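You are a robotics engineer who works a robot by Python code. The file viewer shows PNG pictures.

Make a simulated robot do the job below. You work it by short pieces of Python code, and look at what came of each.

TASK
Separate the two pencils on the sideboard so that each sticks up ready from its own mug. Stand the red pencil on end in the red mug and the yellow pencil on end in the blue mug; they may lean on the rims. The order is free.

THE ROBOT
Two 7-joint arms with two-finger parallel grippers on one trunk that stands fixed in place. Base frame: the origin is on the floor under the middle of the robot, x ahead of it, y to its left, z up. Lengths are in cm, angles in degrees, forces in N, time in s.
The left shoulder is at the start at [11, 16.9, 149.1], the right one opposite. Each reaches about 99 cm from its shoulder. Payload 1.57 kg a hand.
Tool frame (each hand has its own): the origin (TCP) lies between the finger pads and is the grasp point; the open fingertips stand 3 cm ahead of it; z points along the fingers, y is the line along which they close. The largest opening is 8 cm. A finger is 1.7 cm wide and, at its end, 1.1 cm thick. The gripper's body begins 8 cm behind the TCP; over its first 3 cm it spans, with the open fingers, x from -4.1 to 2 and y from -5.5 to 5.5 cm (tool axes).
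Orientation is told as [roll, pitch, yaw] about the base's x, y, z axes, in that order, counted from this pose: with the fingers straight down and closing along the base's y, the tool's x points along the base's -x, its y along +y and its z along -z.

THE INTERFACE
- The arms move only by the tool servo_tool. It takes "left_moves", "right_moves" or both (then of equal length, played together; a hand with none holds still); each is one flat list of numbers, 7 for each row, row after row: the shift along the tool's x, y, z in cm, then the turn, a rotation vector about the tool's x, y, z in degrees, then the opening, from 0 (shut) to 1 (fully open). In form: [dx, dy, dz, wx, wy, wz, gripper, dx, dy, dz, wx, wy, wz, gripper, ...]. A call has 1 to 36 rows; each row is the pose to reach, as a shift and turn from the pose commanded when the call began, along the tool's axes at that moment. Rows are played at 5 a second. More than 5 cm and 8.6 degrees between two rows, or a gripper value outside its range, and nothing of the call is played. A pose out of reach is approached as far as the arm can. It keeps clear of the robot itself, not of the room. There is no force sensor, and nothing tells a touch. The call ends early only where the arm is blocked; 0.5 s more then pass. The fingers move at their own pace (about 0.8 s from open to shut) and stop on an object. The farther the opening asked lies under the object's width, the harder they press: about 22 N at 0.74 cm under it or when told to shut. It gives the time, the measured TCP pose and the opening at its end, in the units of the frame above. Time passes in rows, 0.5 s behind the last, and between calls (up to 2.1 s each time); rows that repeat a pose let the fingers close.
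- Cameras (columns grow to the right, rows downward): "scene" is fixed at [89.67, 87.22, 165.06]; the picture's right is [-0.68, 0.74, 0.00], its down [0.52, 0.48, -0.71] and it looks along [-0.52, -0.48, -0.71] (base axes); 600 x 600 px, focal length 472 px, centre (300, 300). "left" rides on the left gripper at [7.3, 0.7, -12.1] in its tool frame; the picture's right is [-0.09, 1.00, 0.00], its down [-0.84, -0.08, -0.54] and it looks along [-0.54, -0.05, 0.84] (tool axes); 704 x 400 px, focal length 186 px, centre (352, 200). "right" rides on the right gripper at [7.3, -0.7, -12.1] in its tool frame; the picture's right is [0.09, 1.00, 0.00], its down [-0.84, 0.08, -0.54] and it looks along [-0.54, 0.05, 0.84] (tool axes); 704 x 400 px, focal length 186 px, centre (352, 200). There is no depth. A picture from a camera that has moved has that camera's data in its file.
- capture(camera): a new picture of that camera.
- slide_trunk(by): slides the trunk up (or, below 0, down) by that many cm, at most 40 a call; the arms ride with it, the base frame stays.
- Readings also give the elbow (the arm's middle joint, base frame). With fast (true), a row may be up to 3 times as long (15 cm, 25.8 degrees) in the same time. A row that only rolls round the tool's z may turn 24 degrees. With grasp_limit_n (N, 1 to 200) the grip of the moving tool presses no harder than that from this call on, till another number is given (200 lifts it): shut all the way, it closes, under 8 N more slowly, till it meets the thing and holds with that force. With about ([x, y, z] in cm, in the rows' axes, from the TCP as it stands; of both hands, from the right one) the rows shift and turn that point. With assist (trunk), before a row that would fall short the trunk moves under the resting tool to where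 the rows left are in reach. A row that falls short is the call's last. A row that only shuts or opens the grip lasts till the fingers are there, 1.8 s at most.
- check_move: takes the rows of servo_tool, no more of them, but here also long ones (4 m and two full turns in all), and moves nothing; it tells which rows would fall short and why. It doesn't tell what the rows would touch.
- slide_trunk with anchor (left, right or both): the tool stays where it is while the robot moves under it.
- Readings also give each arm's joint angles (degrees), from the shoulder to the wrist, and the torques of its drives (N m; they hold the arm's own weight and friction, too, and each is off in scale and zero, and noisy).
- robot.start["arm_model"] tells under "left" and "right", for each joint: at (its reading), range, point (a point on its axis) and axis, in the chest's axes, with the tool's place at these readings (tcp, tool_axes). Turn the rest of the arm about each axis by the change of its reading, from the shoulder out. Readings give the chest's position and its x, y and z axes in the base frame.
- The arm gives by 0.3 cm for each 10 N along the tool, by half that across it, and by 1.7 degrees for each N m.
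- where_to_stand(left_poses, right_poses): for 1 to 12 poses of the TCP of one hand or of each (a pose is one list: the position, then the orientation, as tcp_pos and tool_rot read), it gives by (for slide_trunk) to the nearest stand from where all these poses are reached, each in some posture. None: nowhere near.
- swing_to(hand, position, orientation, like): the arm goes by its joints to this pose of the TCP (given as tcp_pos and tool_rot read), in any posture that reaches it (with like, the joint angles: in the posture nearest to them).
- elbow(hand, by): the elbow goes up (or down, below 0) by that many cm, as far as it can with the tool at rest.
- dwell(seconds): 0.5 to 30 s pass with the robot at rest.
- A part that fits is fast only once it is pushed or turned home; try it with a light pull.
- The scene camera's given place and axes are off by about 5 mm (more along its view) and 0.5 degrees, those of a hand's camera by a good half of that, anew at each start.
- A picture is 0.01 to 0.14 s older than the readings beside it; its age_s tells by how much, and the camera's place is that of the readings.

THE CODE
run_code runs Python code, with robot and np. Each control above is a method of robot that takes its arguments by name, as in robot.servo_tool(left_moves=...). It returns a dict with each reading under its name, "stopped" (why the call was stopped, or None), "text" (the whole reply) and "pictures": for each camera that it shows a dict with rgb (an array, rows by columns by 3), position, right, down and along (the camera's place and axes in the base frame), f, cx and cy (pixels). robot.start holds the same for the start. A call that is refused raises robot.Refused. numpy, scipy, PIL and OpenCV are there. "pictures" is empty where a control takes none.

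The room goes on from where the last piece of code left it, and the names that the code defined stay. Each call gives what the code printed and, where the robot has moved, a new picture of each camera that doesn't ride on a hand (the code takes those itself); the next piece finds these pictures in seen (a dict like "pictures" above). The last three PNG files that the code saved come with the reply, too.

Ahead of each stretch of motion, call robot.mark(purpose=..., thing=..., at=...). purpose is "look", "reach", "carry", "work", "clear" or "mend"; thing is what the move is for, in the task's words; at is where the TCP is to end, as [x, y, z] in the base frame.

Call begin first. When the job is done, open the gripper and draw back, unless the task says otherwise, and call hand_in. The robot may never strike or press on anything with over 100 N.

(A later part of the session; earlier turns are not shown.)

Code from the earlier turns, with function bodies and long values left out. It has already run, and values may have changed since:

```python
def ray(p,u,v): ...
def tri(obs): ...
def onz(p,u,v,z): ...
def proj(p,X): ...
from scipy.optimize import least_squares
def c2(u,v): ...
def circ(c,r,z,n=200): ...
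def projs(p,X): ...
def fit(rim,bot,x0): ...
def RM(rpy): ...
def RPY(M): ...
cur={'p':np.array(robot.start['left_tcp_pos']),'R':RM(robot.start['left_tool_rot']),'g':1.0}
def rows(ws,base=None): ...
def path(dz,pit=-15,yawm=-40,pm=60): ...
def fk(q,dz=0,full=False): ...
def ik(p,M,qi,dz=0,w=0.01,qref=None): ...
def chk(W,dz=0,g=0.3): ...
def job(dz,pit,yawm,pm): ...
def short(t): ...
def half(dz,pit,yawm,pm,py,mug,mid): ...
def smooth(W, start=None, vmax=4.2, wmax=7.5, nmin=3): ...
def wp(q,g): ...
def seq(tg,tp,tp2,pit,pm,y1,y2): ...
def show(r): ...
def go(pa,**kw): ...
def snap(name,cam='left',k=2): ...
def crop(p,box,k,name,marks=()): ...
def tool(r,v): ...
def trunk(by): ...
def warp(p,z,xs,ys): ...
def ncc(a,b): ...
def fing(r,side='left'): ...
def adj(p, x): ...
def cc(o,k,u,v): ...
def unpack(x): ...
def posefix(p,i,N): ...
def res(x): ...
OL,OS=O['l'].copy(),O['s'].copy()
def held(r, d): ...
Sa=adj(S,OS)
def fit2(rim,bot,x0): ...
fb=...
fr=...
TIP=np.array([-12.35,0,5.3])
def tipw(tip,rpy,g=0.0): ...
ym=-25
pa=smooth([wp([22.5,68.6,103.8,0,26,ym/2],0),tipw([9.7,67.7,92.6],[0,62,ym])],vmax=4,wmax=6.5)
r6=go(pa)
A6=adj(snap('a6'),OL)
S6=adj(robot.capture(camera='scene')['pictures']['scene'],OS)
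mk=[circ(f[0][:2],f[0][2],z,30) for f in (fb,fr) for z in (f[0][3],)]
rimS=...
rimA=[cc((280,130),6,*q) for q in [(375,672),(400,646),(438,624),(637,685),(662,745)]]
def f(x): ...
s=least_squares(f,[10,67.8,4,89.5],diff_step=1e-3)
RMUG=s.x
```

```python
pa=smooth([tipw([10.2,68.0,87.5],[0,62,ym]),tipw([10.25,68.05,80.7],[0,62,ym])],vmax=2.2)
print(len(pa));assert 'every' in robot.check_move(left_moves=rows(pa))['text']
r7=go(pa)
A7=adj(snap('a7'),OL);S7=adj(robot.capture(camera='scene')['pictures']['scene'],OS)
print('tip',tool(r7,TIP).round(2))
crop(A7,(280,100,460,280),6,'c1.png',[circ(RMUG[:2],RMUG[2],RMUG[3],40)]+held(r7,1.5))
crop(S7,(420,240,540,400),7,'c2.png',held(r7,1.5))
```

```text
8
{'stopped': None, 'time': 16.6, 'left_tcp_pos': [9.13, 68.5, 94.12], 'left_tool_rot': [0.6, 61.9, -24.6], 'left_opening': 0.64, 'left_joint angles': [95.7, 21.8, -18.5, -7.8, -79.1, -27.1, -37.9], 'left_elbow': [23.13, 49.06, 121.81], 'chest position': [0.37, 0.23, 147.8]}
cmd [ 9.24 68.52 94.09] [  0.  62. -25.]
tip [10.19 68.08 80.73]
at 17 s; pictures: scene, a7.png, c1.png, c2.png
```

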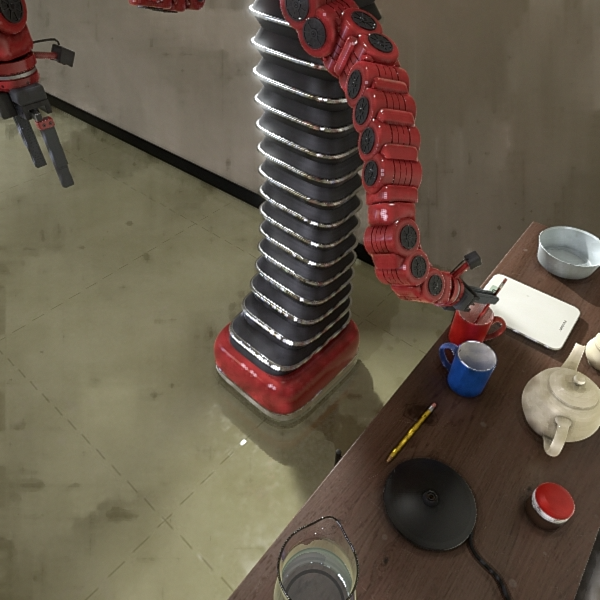

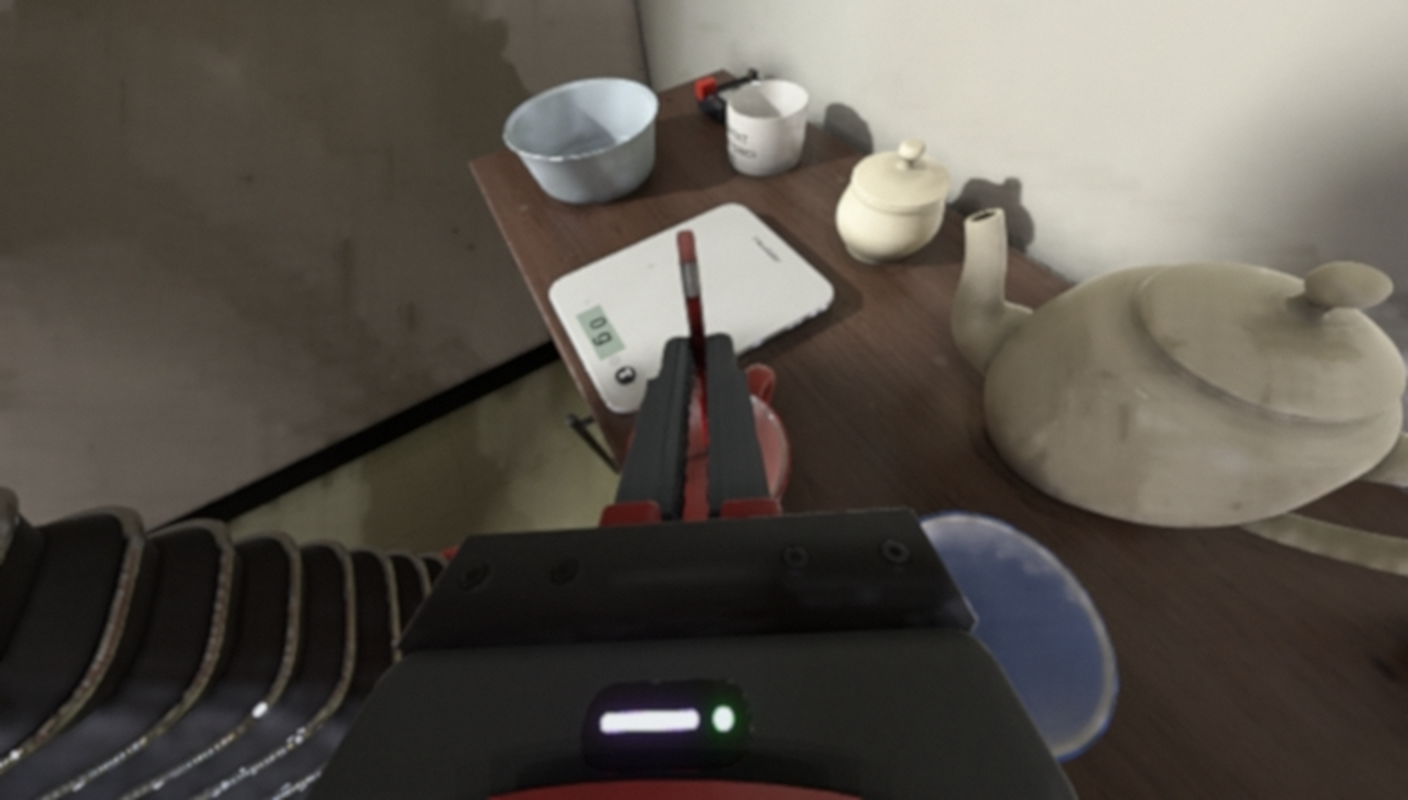

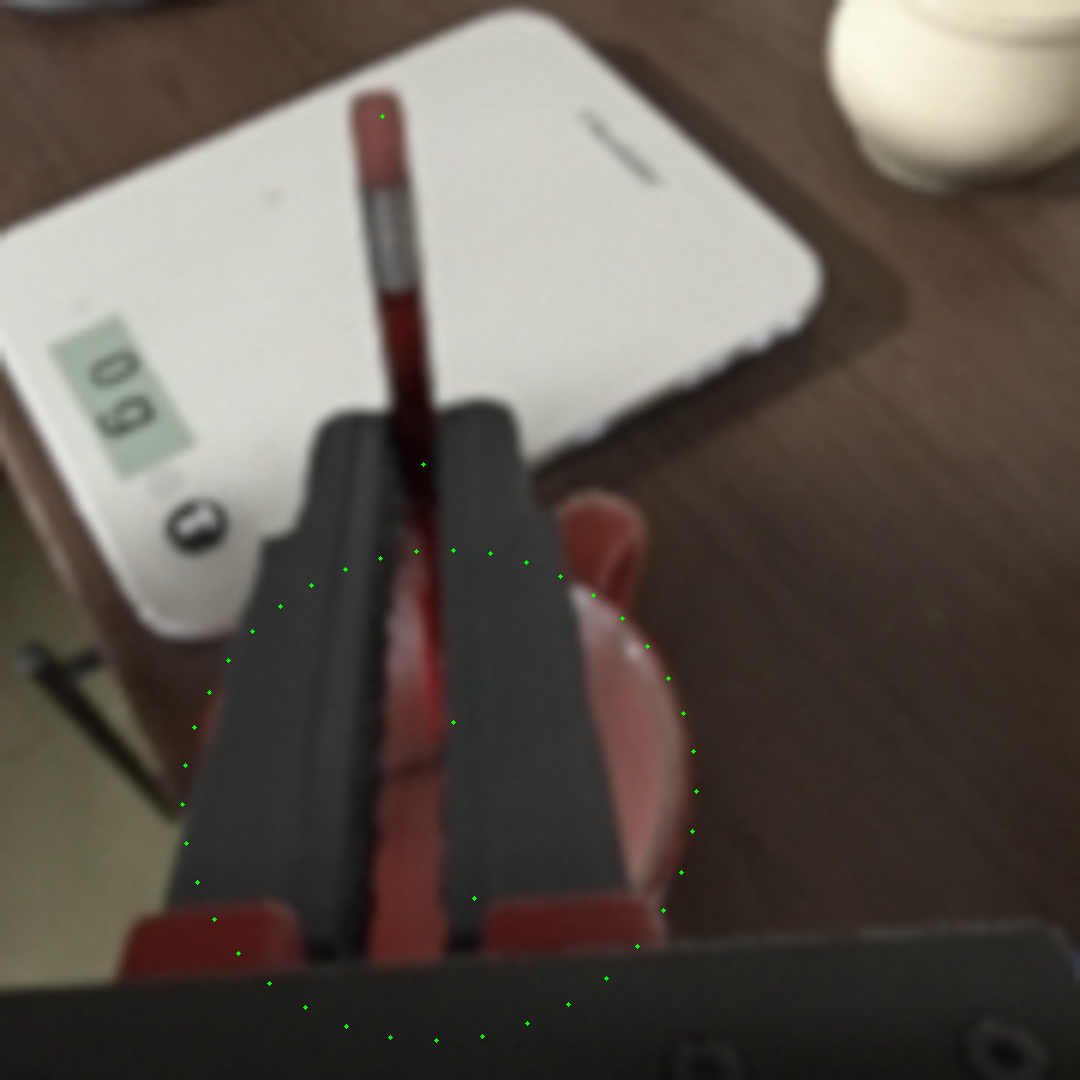

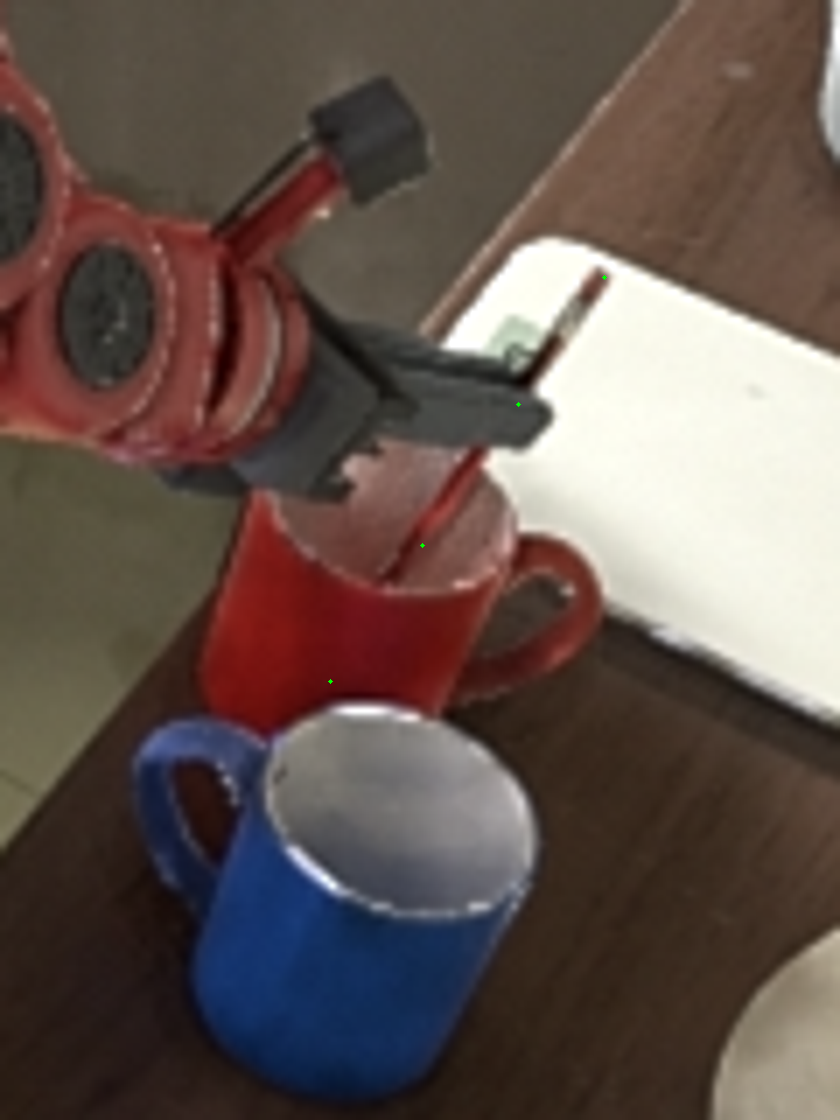

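```python
back=cur['p']-cur['R'][:,2]*5
pa=smooth([(back,cur['R'],0.29),wp([24,70,101,0,28,-12],0.29),wp([35.3,72.1,102,0.2,-10,0.5],0.29)],start=(cur['p'],cur['R'],0.29),vmax=4,wmax=7)
t=robot.check_move(left_moves=rows(pa+[wp([35.3,72.1,97.9,0.2,-10,0.5],0.29)]))['text'];print(len(pa),t)
print(np.array([a[0]+a[1][:,2]*3 for a in pa]).round(1))
if 'every' in t:
    robot.mark(purpose='clear',thing='red pencil',at=[float(v) for v in back])
    go([(cur['p'],cur['R'],0.29)])
    robot.mark(purpose='reach',thing='yellow pencil',at=[35.2,72.0,83.1])
    r8=go(pa)
    A8=adj(snap('a8'),OL);S8=adj(robot.capture(camera='scene')['pictures']['scene'],OS)
    crop(S8,(420,240,560,400),7,'c2.png')
```

```text
17 every row is in reach
[[ 7.6 69.3 93.1]
 [ 9.4 68.4 94.2]
 [11.9 67.5 95.6]
 [14.  67.2 96.6]
 [15.9 67.4 97.3]
 [17.7 68.  97.7]
 [19.4 68.7 98. ]
 [21.1 69.6 98.2]
 [22.8 70.4 98.4]
 [24.6 71.  98.5]
 [26.4 71.4 98.6]
 [28.3 71.7 98.7]
 [30.2 71.9 98.8]
 [32.1 72.  98.9]
 [34.1 72.1 99. ]
 [35.4 72.1 99. ]
 [35.8 72.1 99. ]]
{'stopped': None, 'time': 17.5, 'left_tcp_pos': [9.17, 68.47, 94.12], 'left_tool_rot': [0.4, 62.0, -24.8], 'left_opening': 2.38, 'left_joint angles': [95.6, 21.8, -18.5, -7.8, -79.1, -27.1, -38.0], 'left_elbow': [23.13, 49.06, 121.81], 'chest position': [0.37, 0.23, 147.8]}
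cmd [ 9.24 68.52 94.09] [  0.  62. -25.]
{'stopped': None, 'time': 22.2, 'left_tcp_pos': [35.11, 71.93, 102.22], 'left_tool_rot': [0.2, -10.0, 0.5], 'left_opening': 2.38, 'left_joint angles': [88.0, 22.3, -11.5, 6.8, 0.4, -30.5, -66.4], 'left_elbow': [22.43, 53.95, 129.4], 'chest position': [0.38, 0.25, 147.75]}
cmd [ 35.3  72.1 102. ] [  0.2 -10.    0.5]
at 22 s; pictures: scene, a8.png, c2.png
```

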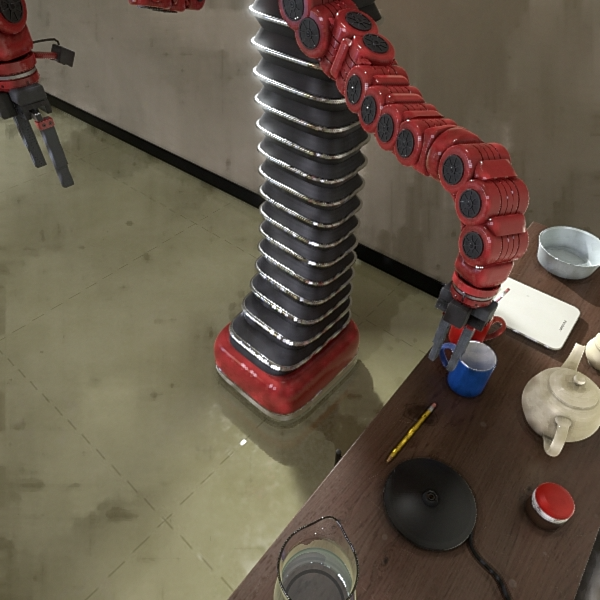

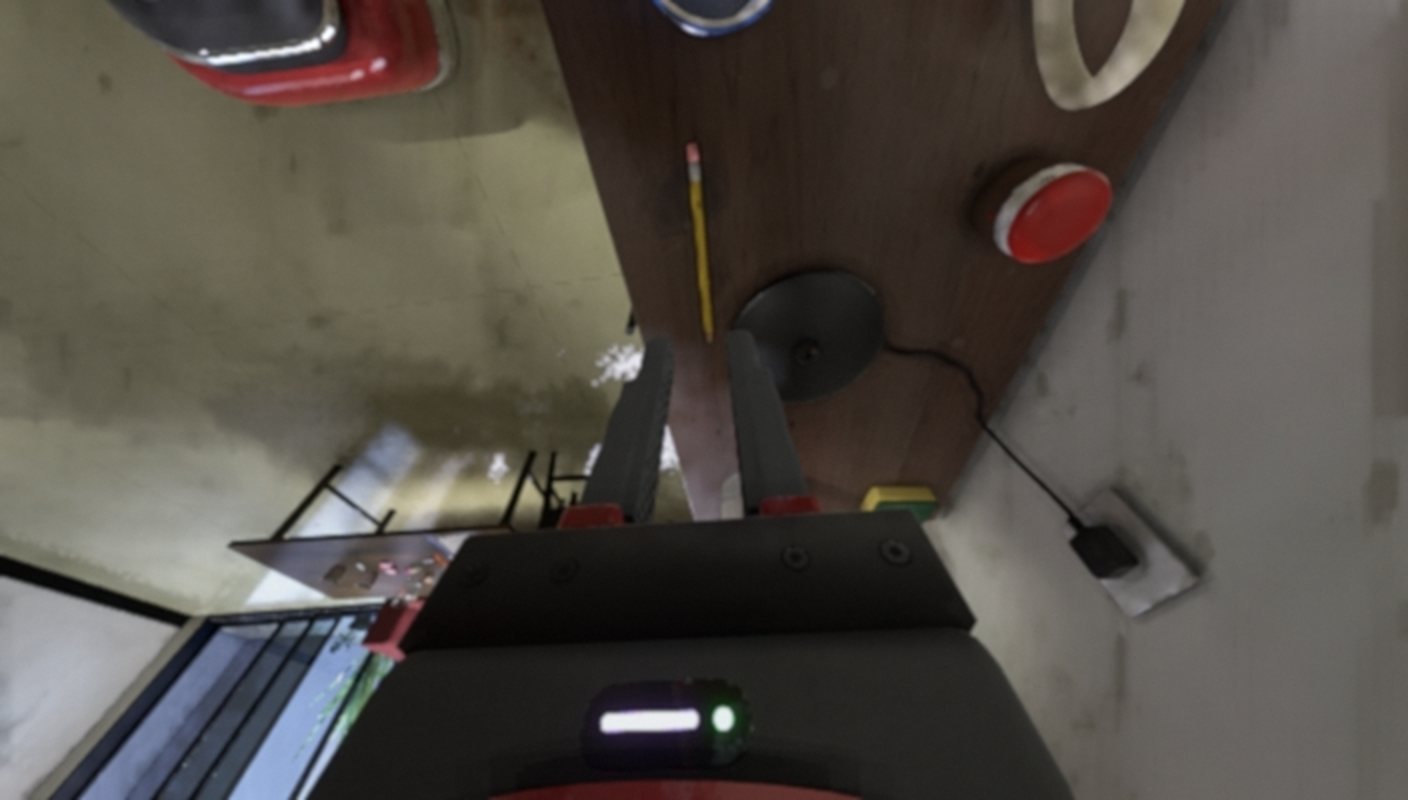

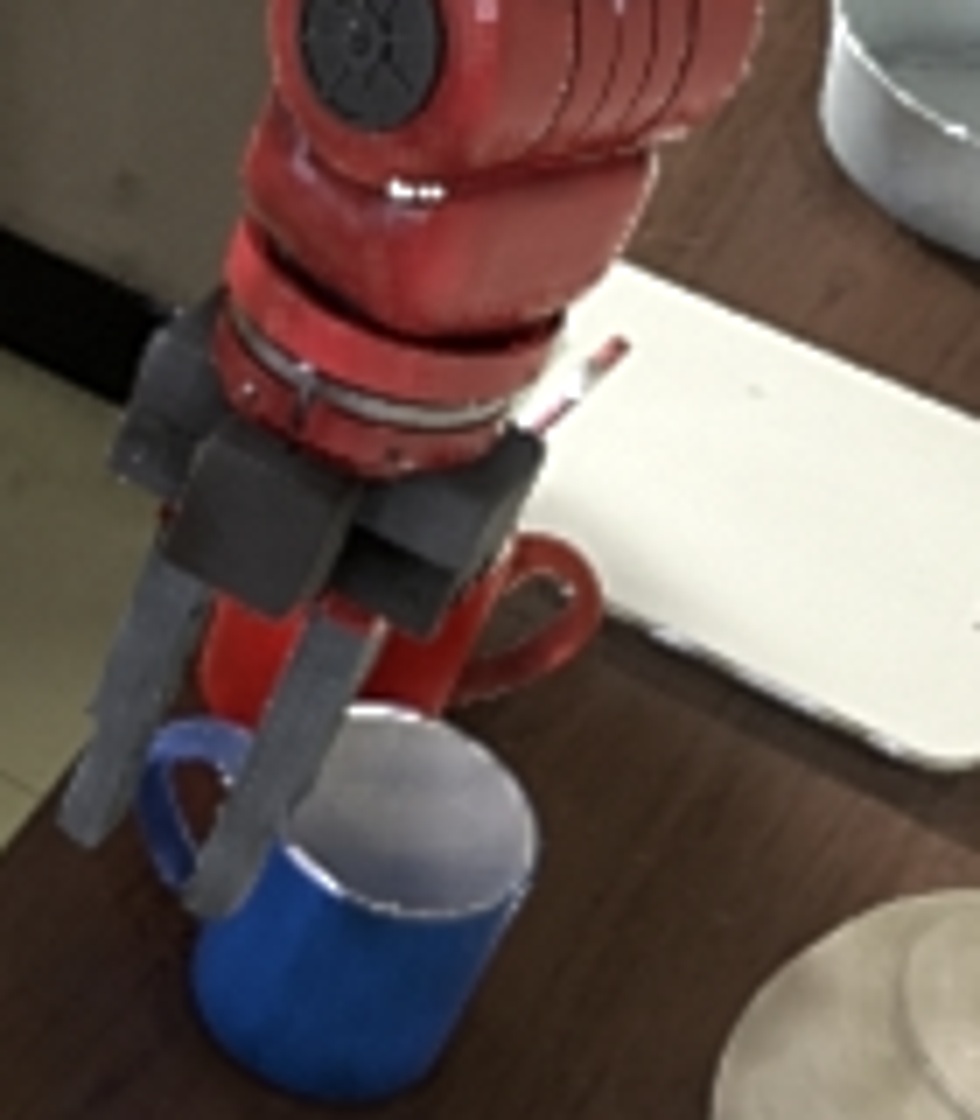

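```python
print('yellow',onz(A8,346,72,80.5).round(2),onz(A8,347.8,90.5,80.65).round(2),onz(A8,355,171,80.4).round(2))
rimS=[c2(*q) for q in [(638,400),(660,365),(710,352),(770,365),(820,410),(835,460),(815,495),(765,505),(700,492),(655,450)]]
rim7=[(u/2,v/2) for u,v in [(925,518),(965,512),(1020,528),(1075,570),(1108,630),(1118,685),(1100,735),(1068,759)]]
rim8=[(u/2,v/2) for u,v in [(660,10),(680,28),(708,37),(740,29),(768,8)]]
def f(x):
    c=circ(x[:2],x[2],x[3],3000);o=[]
    for cam,pts in((Sa,rimS),(A7,rim7),(A8,rim8)):
        a=projs(cam,c);o+=[np.linalg.norm(a-q,axis=1).min() for q in pts]
    return o
s=least_squares(f,[21.3,74,4,89.7],diff_step=1e-3);print(s.x.round(2),s.fun.round(1));BMUG=s.x
r9=trunk(-15)
A9=adj(snap('a9'),OL)
pen=[[x,72.0,80.4] for x in (30.5,33,35.6,40,46.4)]
crop(A9,(290,80,440,250),6,'c1.png',fing(r9)+pen)
```

```text
yellow [30.53 72.09 80.5 ] [32.88 72.13 80.65] [47.78 72.21 80.4 ]
[20.97 74.08  4.17 89.1 ] [0.7 0.5 0.7 0.7 0.7 1.6 1.8 2.6 1.9 2.4 1.6 0.2 1.3 2.7 1.2 0.5 2.  3.4
 1.5 2.9 3.  1.1 0.3]
{'stopped': None, 'time': 24.6, 'left_tcp_pos': [35.06, 71.95, 87.23], 'left_tool_rot': [0.1, -10.0, 0.5], 'left_opening': 2.38, 'left_joint angles': [87.8, 22.5, -11.4, 6.7, 0.6, -30.5, -66.4], 'left_elbow': [22.19, 54.03, 114.75], 'chest position': [0.37, 0.25, 132.61]}
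cmd [35.3 72.1 87. ]
at 25 s; pictures: scene, a9.png, c1.png
```

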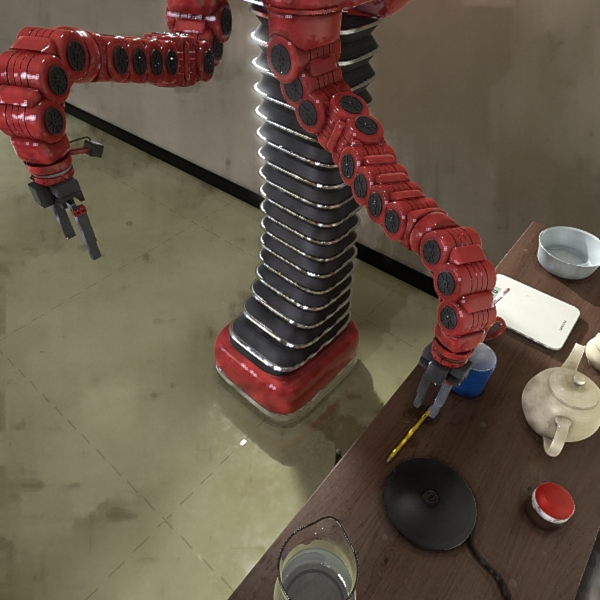

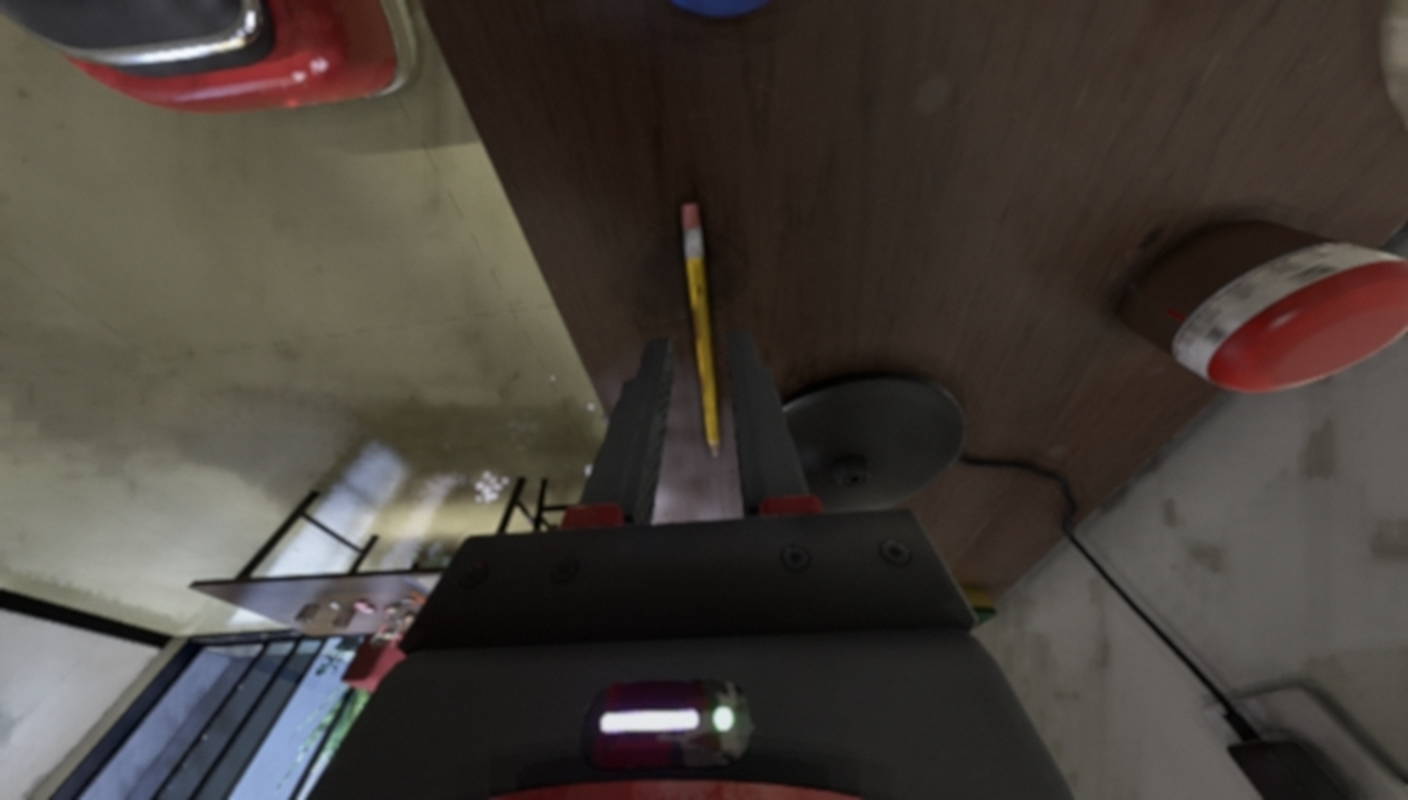

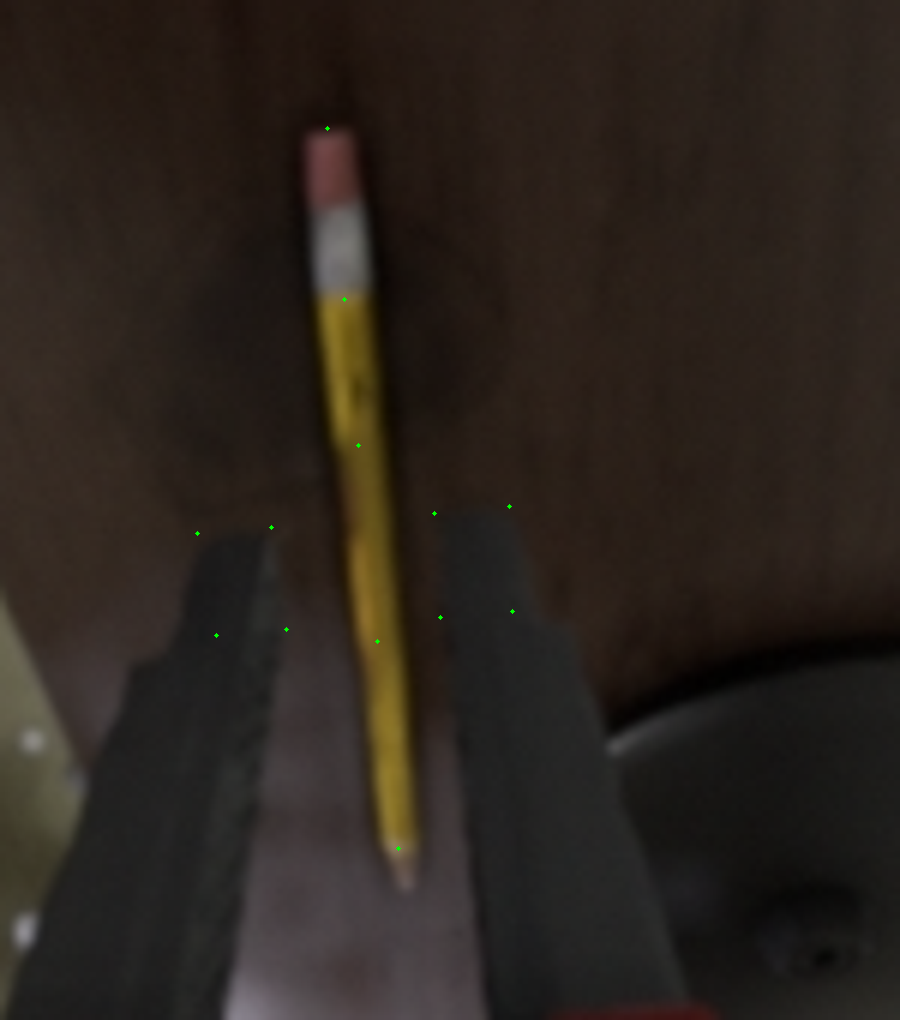

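```python
down=smooth([wp([35.35,72.18,82.93,0.1,-10,0.4],0.29)],vmax=1.6)
for lift in (7,9,11,13):
  for ym in (-35,-45,-55):
    st_=(down[-1][0]+[0,0,lift],down[-1][1],0)
    pa=smooth([wp([28.5,73.2,101.5,0,26,ym/2],0),tipw([21.3,74.2,92.6],[0,62,ym])],start=st_,vmax=4,wmax=6.5)
    e=tipw([21.3,74.2,80.7],[0,62,ym])
    W=pa+[e,(e[0]-e[1][:,2]*12+[0,0,2],e[1],0.6)]
    print(lift,ym,len(pa),short(robot.check_move(left_moves=rows(down+[(a[0]-[0,0,lift],a[1],a[2]) for a in W]))['text']))
    if lift==9 and ym==-45: print(np.array([np.r_[a[0]+a[1]@TIP,a[0]+a[1]@np.array([5,0,1.8])] for a in pa]).round(1))
```

```text
7 -35 15 every row is in reach
7 -45 16 every row is in reach
7 -55 16 every row is in reach
9 -35 15 every row is in reach
9 -45 16 every row is in reach
[[ 48.1  72.1  89.   30.4  72.3  89.8]
 [ 47.2  71.7  89.2  29.6  72.6  91.2]
 [ 45.7  71.1  89.6  28.5  73.   93.2]
 [ 44.2  70.6  90.   27.5  73.4  95.1]
 [ 42.4  70.2  90.4  26.4  73.9  97. ]
 [ 40.6  70.   90.7  25.5  74.3  98.9]
 [ 38.6  69.8  91.1  24.5  74.8 100.5]
 [ 36.6  69.8  91.3  23.6  75.2 102.1]
 [ 34.4  70.   91.5  22.7  75.7 103.5]
 [ 32.2  70.4  91.7  21.8  76.1 104.8]
 [ 30.   71.   91.8  20.9  76.5 105.9]
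 [ 27.8  71.6  91.9  20.1  76.9 107. ]
 [ 25.5  72.4  92.1  19.2  77.2 107.9]
 [ 23.3  73.3  92.3  18.4  77.5 108.8]
 [ 21.8  74.   92.5  17.9  77.7 109.4]
 [ 21.3  74.2  92.6  17.7  77.8 109.6]]
9 -55 16 every row is in reach
11 -35 15 row 21 (row 21: the arm can't take that pose from this posture; short by 0.5 cm and 0.0 degrees; another postu
11 -45 16 every row is in reach
11 -55 16 every row is in reach
13 -35 15 row 9, 10, 11, 21 (row 9: the arm can't take that pose from this posture; short by 0.7 cm and 3.0 degrees; ano
13 -45 16 every row is in reach
13 -55 16 every row is in reach
at 25 s; pictures: scene
```

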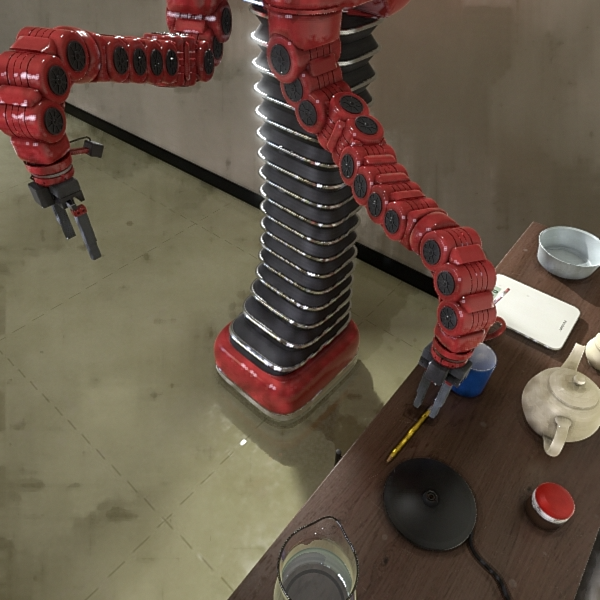

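```python
r10=go(down)
A10=adj(snap('a10'),OL)
print('lowest corner',min(v[2] for v in fing(r10)))
if abs(r10['left_tcp_pos'][2]-83.12)<0.17 and abs(r10['left_tcp_pos'][1]-72.05)<0.4:
    r11=go([(cur['p'],cur['R'],0.0)])
    A11=adj(snap('a11'),OL)
    crop(A11,(290,90,440,260),5,'c1.png',fing(r11))
    for ym in (-30,-35,-45):
        pa=smooth([wp([35.3,72.2,90,0,-6,-1],0),wp([28.5,73.2,101.8,0,26,ym/2],0),tipw([21.3,74.2,92.6],[0,62,ym])],vmax=4,wmax=6.5)
        e=tipw([21.3,74.2,80.7],[0,62,ym])
        print(ym,len(pa),short(robot.check_move(left_moves=rows(pa+[e,(e[0]-e[1][:,2]*12+[0,0,2],e[1],0.6)]))['text']))
```

```text
{'stopped': None, 'time': 25.9, 'left_tcp_pos': [35.22, 72.1, 83.15], 'left_tool_rot': [0.0, -10.1, 0.4], 'left_opening': 2.38, 'left_joint angles': [80.6, 24.9, -6.3, 0.8, 6.4, -24.8, -69.6], 'left_elbow': [22.81, 55.31, 115.47], 'chest position': [0.4, 0.27, 132.61]}
cmd [35.35 72.18 82.93] [  0.1 -10.    0.4]
lowest corner 80.0474287428985
{'stopped': None, 'time': 27.2, 'left_tcp_pos': [35.18, 72.11, 83.11], 'left_tool_rot': [0.0, -10.0, 0.4], 'left_opening': 0.64, 'left_joint angles': [78.8, 25.0, -5.1, 0.6, 7.0, -24.7, -70.2], 'left_elbow': [23.37, 55.07, 115.41], 'chest position': [0.39, 0.26, 132.61]}
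cmd [35.35 72.18 82.93] [  0.1 -10.    0.4]
-30 17 every row is in reach
-35 17 every row is in reach
-45 18 every row is in reach
at 27 s; pictures: scene, a10.png, a11.png, c1.png
```

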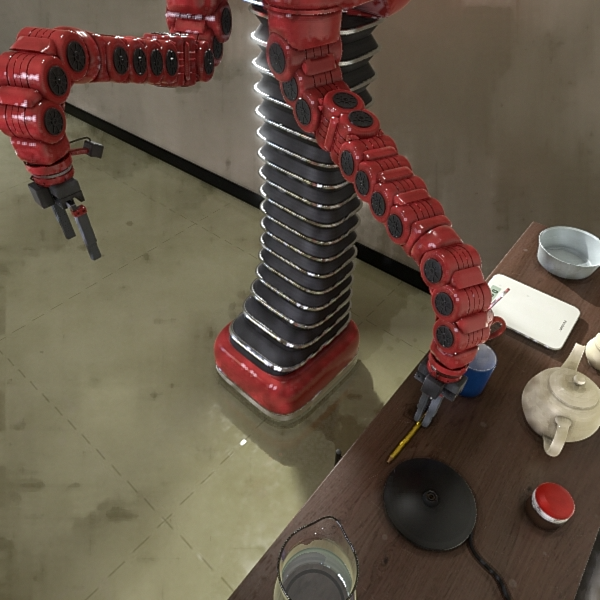

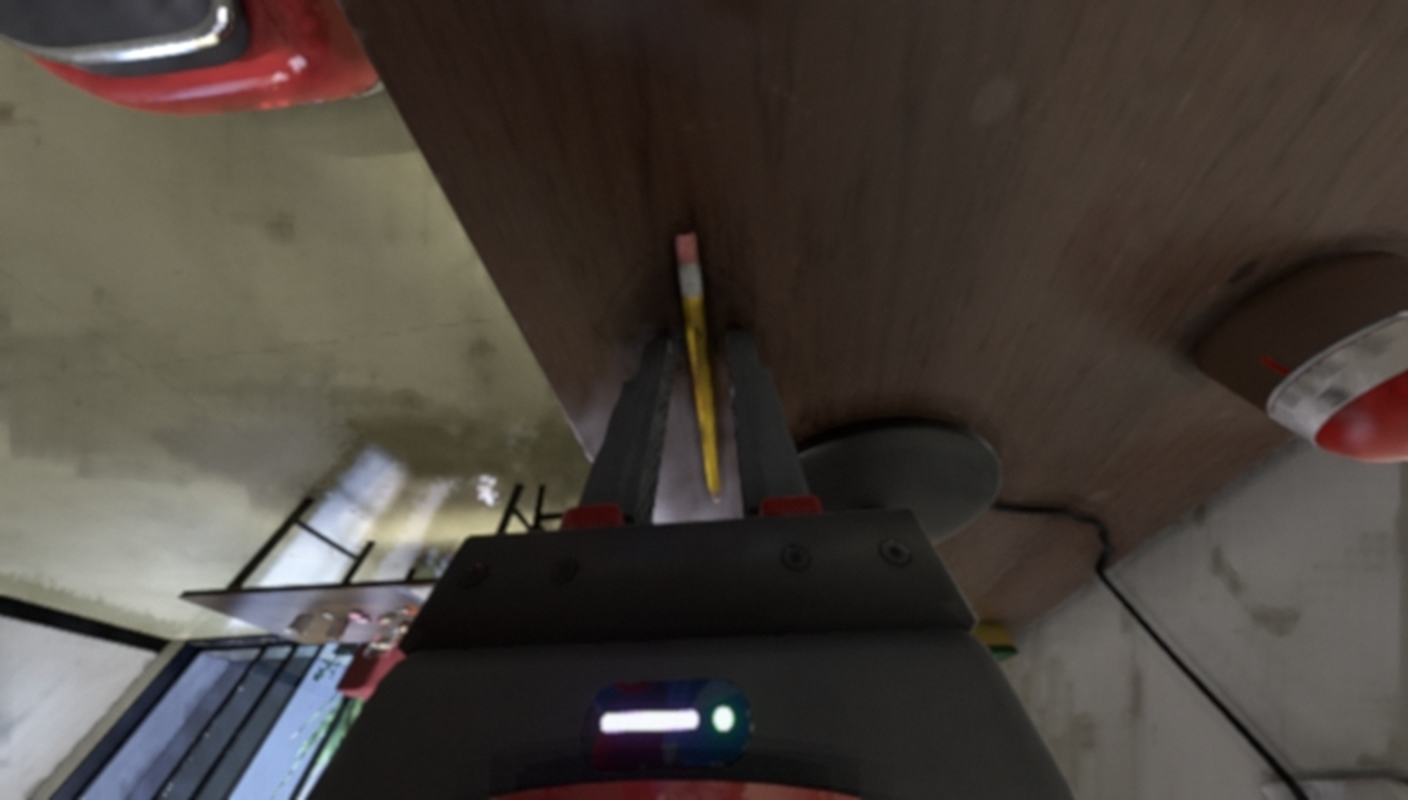

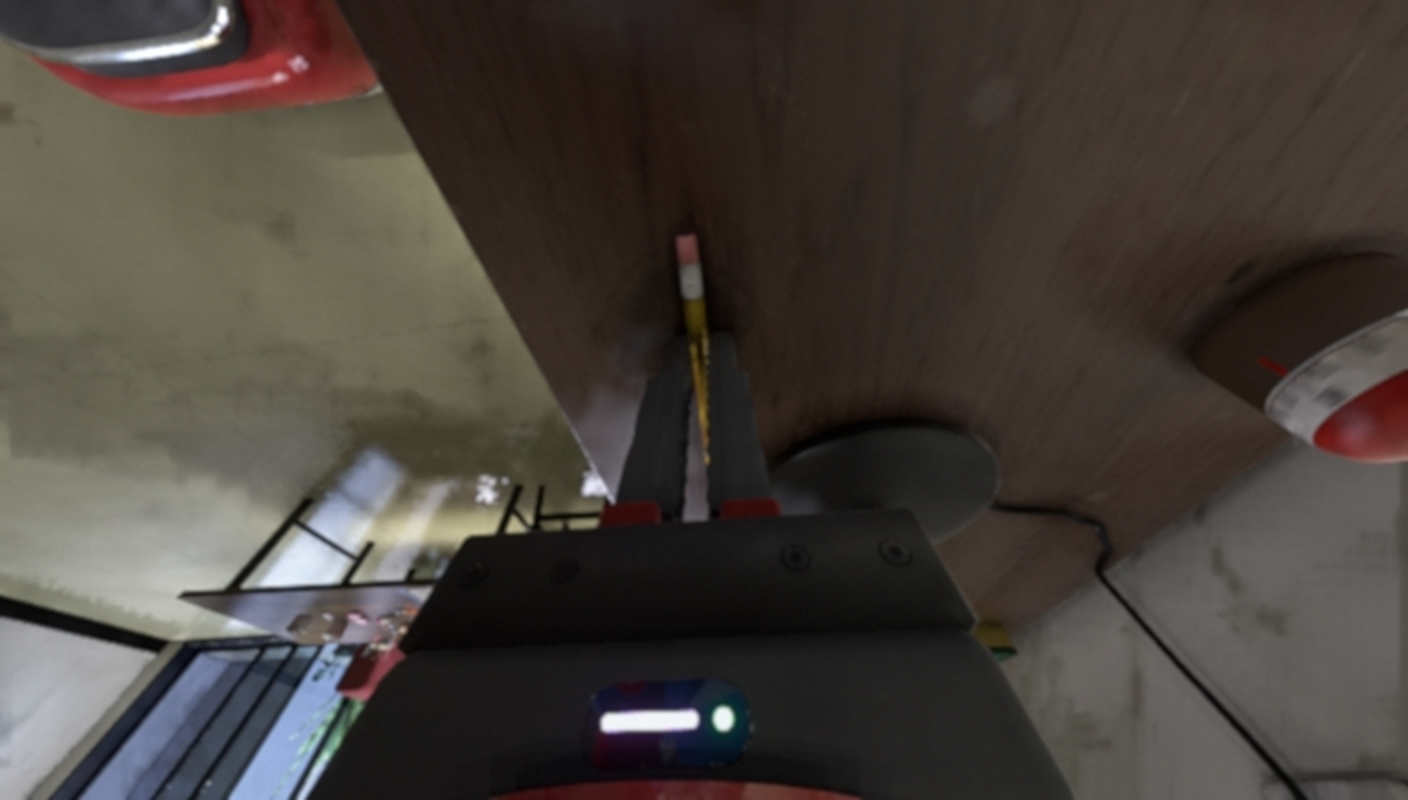

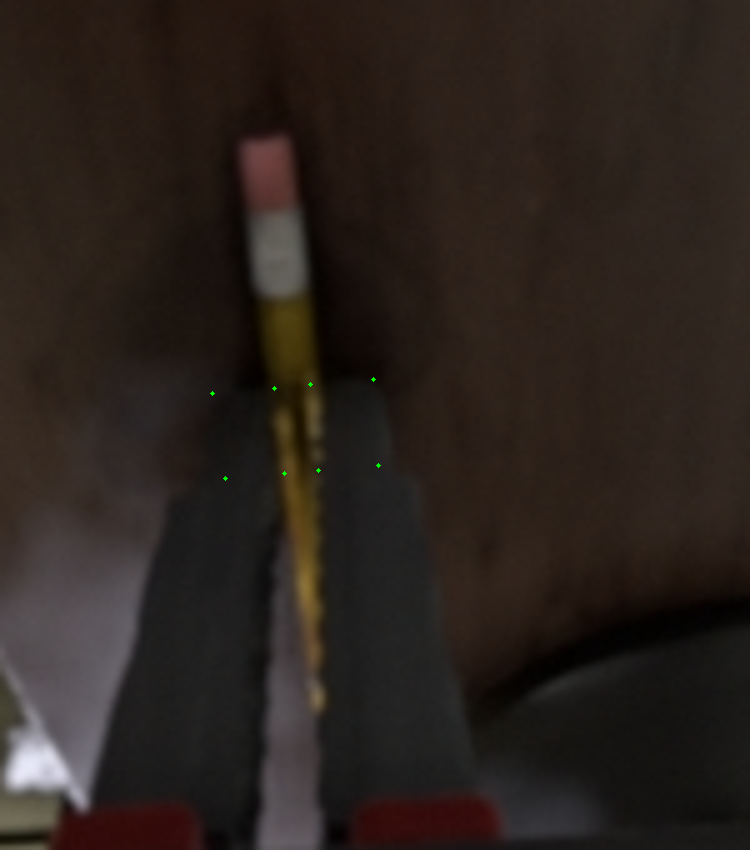

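```python
ym=-35
pa=smooth([wp([35.3,72.2,90,0,-7,-1],0),wp([28.7,73.2,102.3,0,26,ym/2],0),tipw([21.3,74.2,92.6],[0,62,ym])],vmax=3.6,wmax=6.5)
T=np.array([np.r_[a[0]+a[1]@TIP,a[0]+a[1]@np.array([5,0,1.8])] for a in pa]);print(T.round(1))
assert 'every' in robot.check_move(left_moves=rows(pa))['text']
near=np.linalg.norm(T[:,:2]-[21.2,74],axis=1)<8
assert T[near,2].min()>91.8 and T[0,2]>80.3
robot.mark(purpose='carry',thing='yellow pencil',at=[20.4,74.8,94.1])
r12=go(pa)
A12=adj(snap('a12'),OL);S12=adj(robot.capture(camera='scene')['pictures']['scene'],OS)
print(tool(r12,TIP))
crop(A12,(280,100,460,280),6,'c1.png',[circ([21.2,74.05],4,89.5,40)]+held(r12,1.5))
crop(S12,(420,240,560,400),7,'c2.png',held(r12,1.5)+[circ([21.2,74.05],4,89.5,40)])
```

```text
[[ 48.5  72.3  80.8  30.8  72.2  81.3]
 [ 48.5  72.2  83.   30.8  72.2  83.7]
 [ 48.3  72.   85.8  30.6  72.3  87.1]
 [ 47.6  71.7  88.1  30.1  72.5  90.3]
 [ 46.4  71.4  89.7  29.1  72.8  93.2]
 [ 44.8  71.1  90.8  28.   73.2  95.9]
 [ 42.7  70.8  91.4  26.6  73.7  98.3]
 [ 40.3  70.6  91.8  25.3  74.2 100.5]
 [ 37.7  70.5  92.1  24.   74.7 102.4]
 [ 35.2  70.7  92.2  22.8  75.1 104. ]
 [ 32.7  71.   92.3  21.7  75.6 105.4]
 [ 30.2  71.5  92.3  20.6  76.  106.5]
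 [ 27.9  72.   92.4  19.7  76.3 107.5]
 [ 25.5  72.7  92.4  18.8  76.6 108.3]
 [ 23.3  73.5  92.5  17.9  76.9 109. ]
 [ 21.8  74.   92.6  17.4  77.  109.4]
 [ 21.3  74.2  92.6  17.2  77.1 109.6]]
{'stopped': None, 'time': 33.1, 'left_tcp_pos': [20.07, 74.71, 106.13], 'left_tool_rot': [0.3, 61.9, -34.6], 'left_opening': 0.64, 'left_joint angles': [12.8, 17.1, 30.7, 10.7, -27.7, -32.7, -106.1], 'left_elbow': [31.0, 43.82, 114.53], 'chest position': [0.47, 0.28, 133.05]}
cmd [ 20.38  74.84 105.99] [  0.  62. -35.]
[21.02560559 74.08448512 92.73940445]
at 33 s; pictures: scene, a12.png, c1.png, c2.png
```

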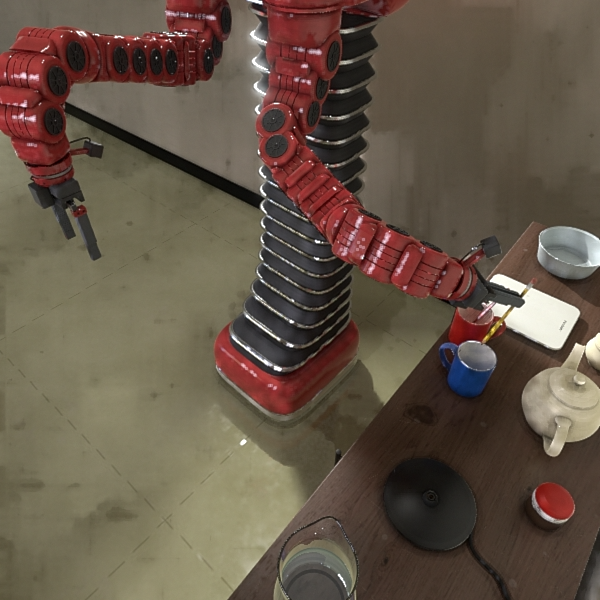

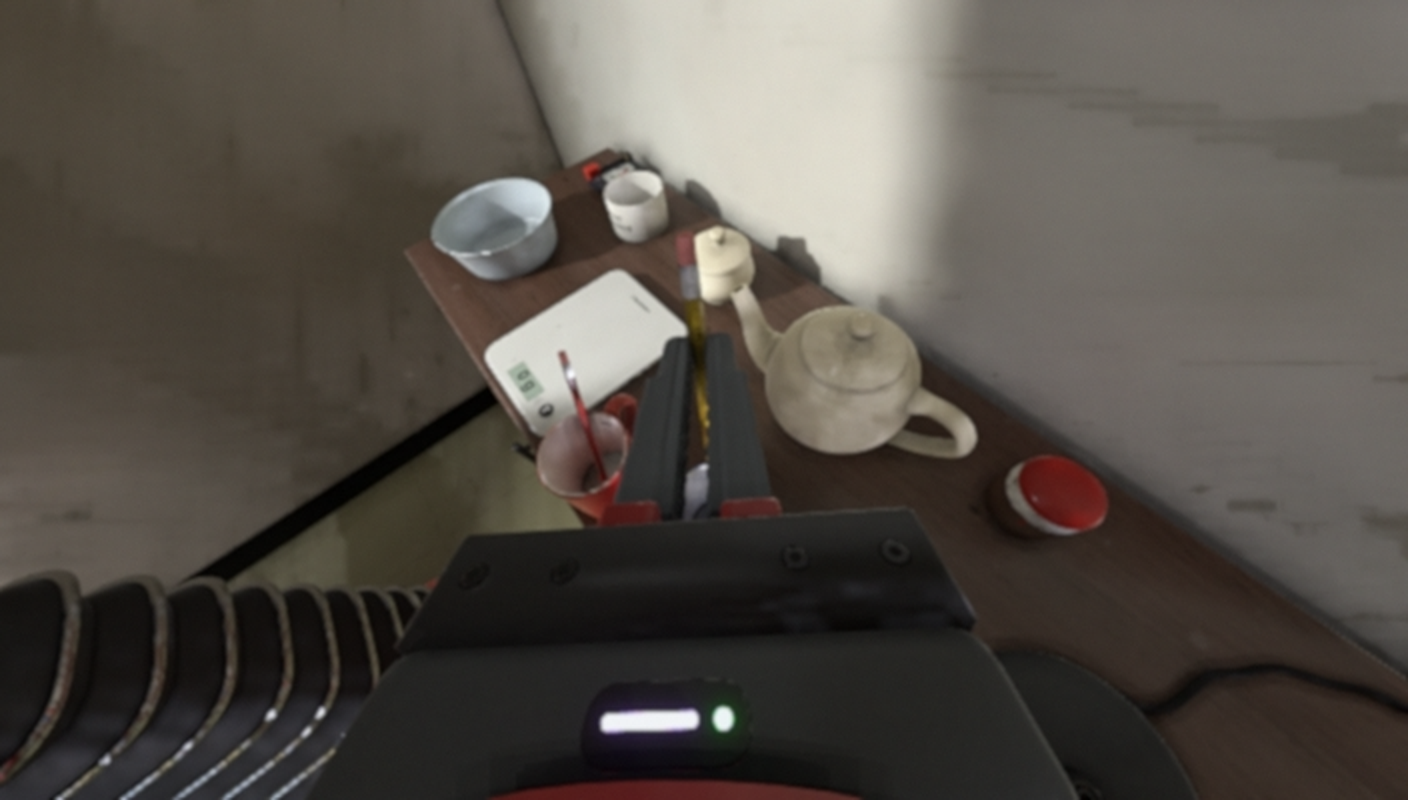

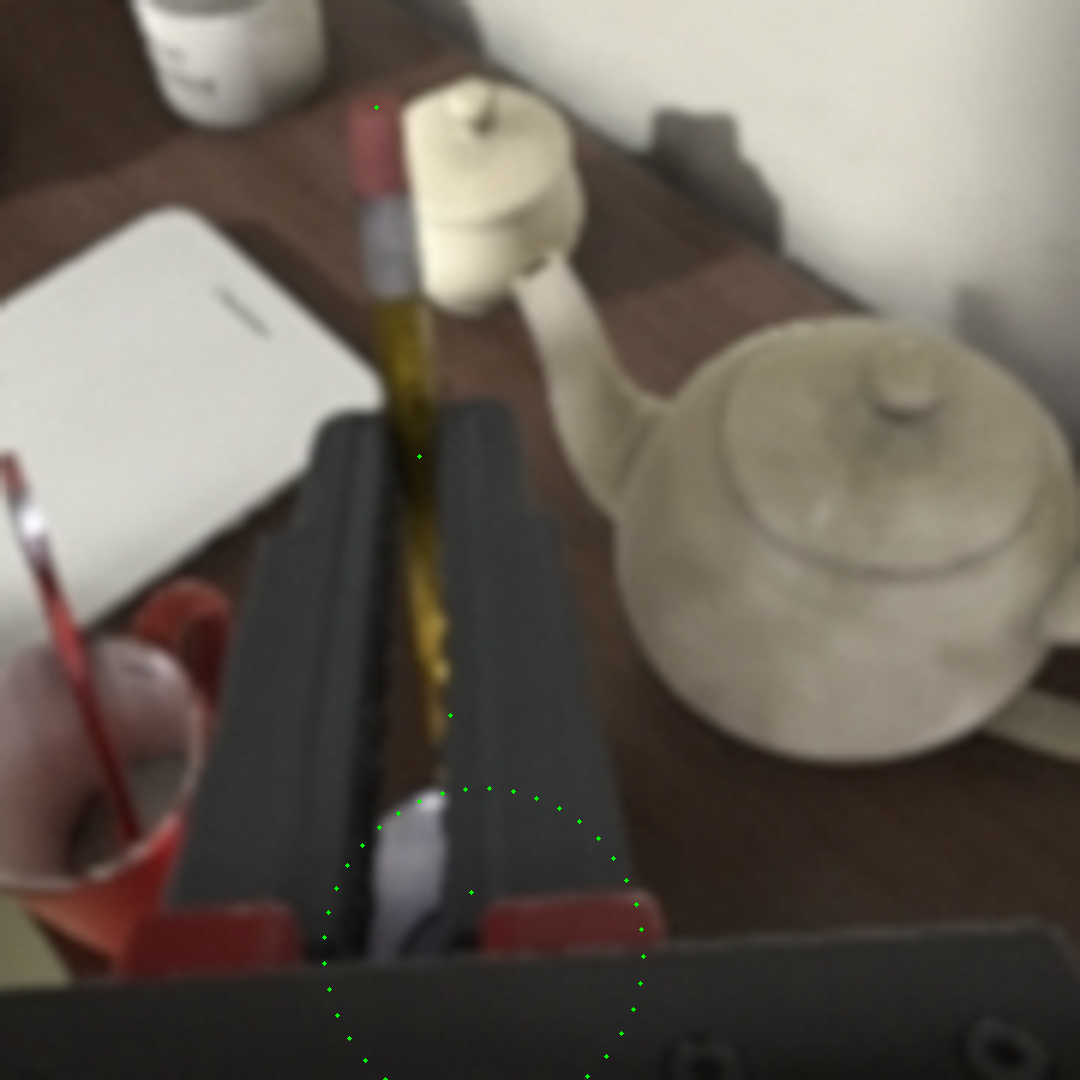

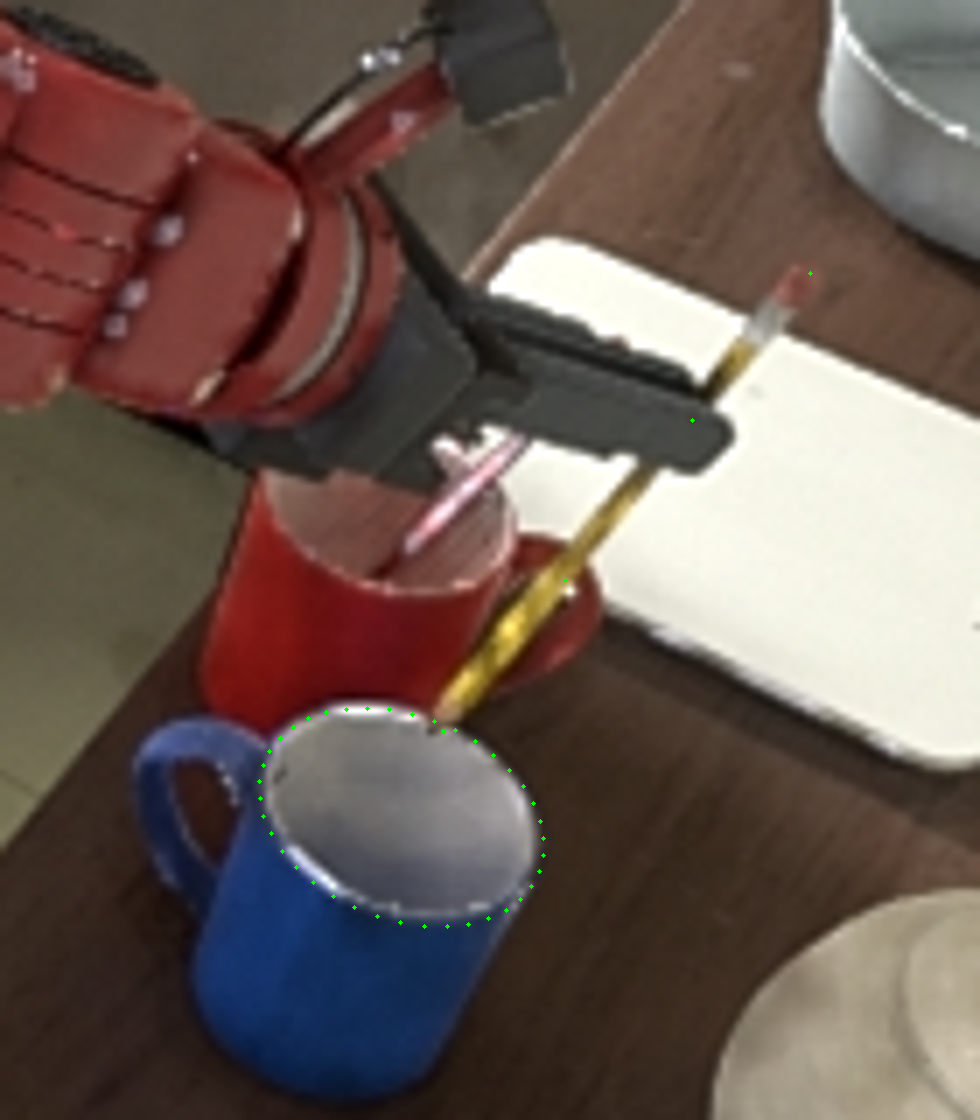

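```python
pa=smooth([tipw([21.35,74.15,80.65],[0,62,ym])],vmax=2.2)
print(len(pa));assert 'every' in robot.check_move(left_moves=rows(pa))['text']
r13=go(pa)
A13=adj(snap('a13'),OL);S13=adj(robot.capture(camera='scene')['pictures']['scene'],OS)
print('tip',tool(r13,TIP).round(2))
crop(S13,(420,260,560,410),7,'c2.png',held(r13,1.5))
```

```text
8
{'stopped': None, 'time': 35.1, 'left_tcp_pos': [20.06, 74.71, 94.2], 'left_tool_rot': [0.2, 61.9, -34.8], 'left_opening': 0.64, 'left_joint angles': [17.8, 17.0, 23.9, 6.2, -34.3, -27.9, -89.2], 'left_elbow': [31.4, 43.56, 109.04], 'chest position': [0.47, 0.28, 133.05]}
cmd [20.43 74.79 94.04] [  0.  62. -35.]
tip [21.01 74.07 80.81]
at 35 s; pictures: scene, a13.png, c2.png
```

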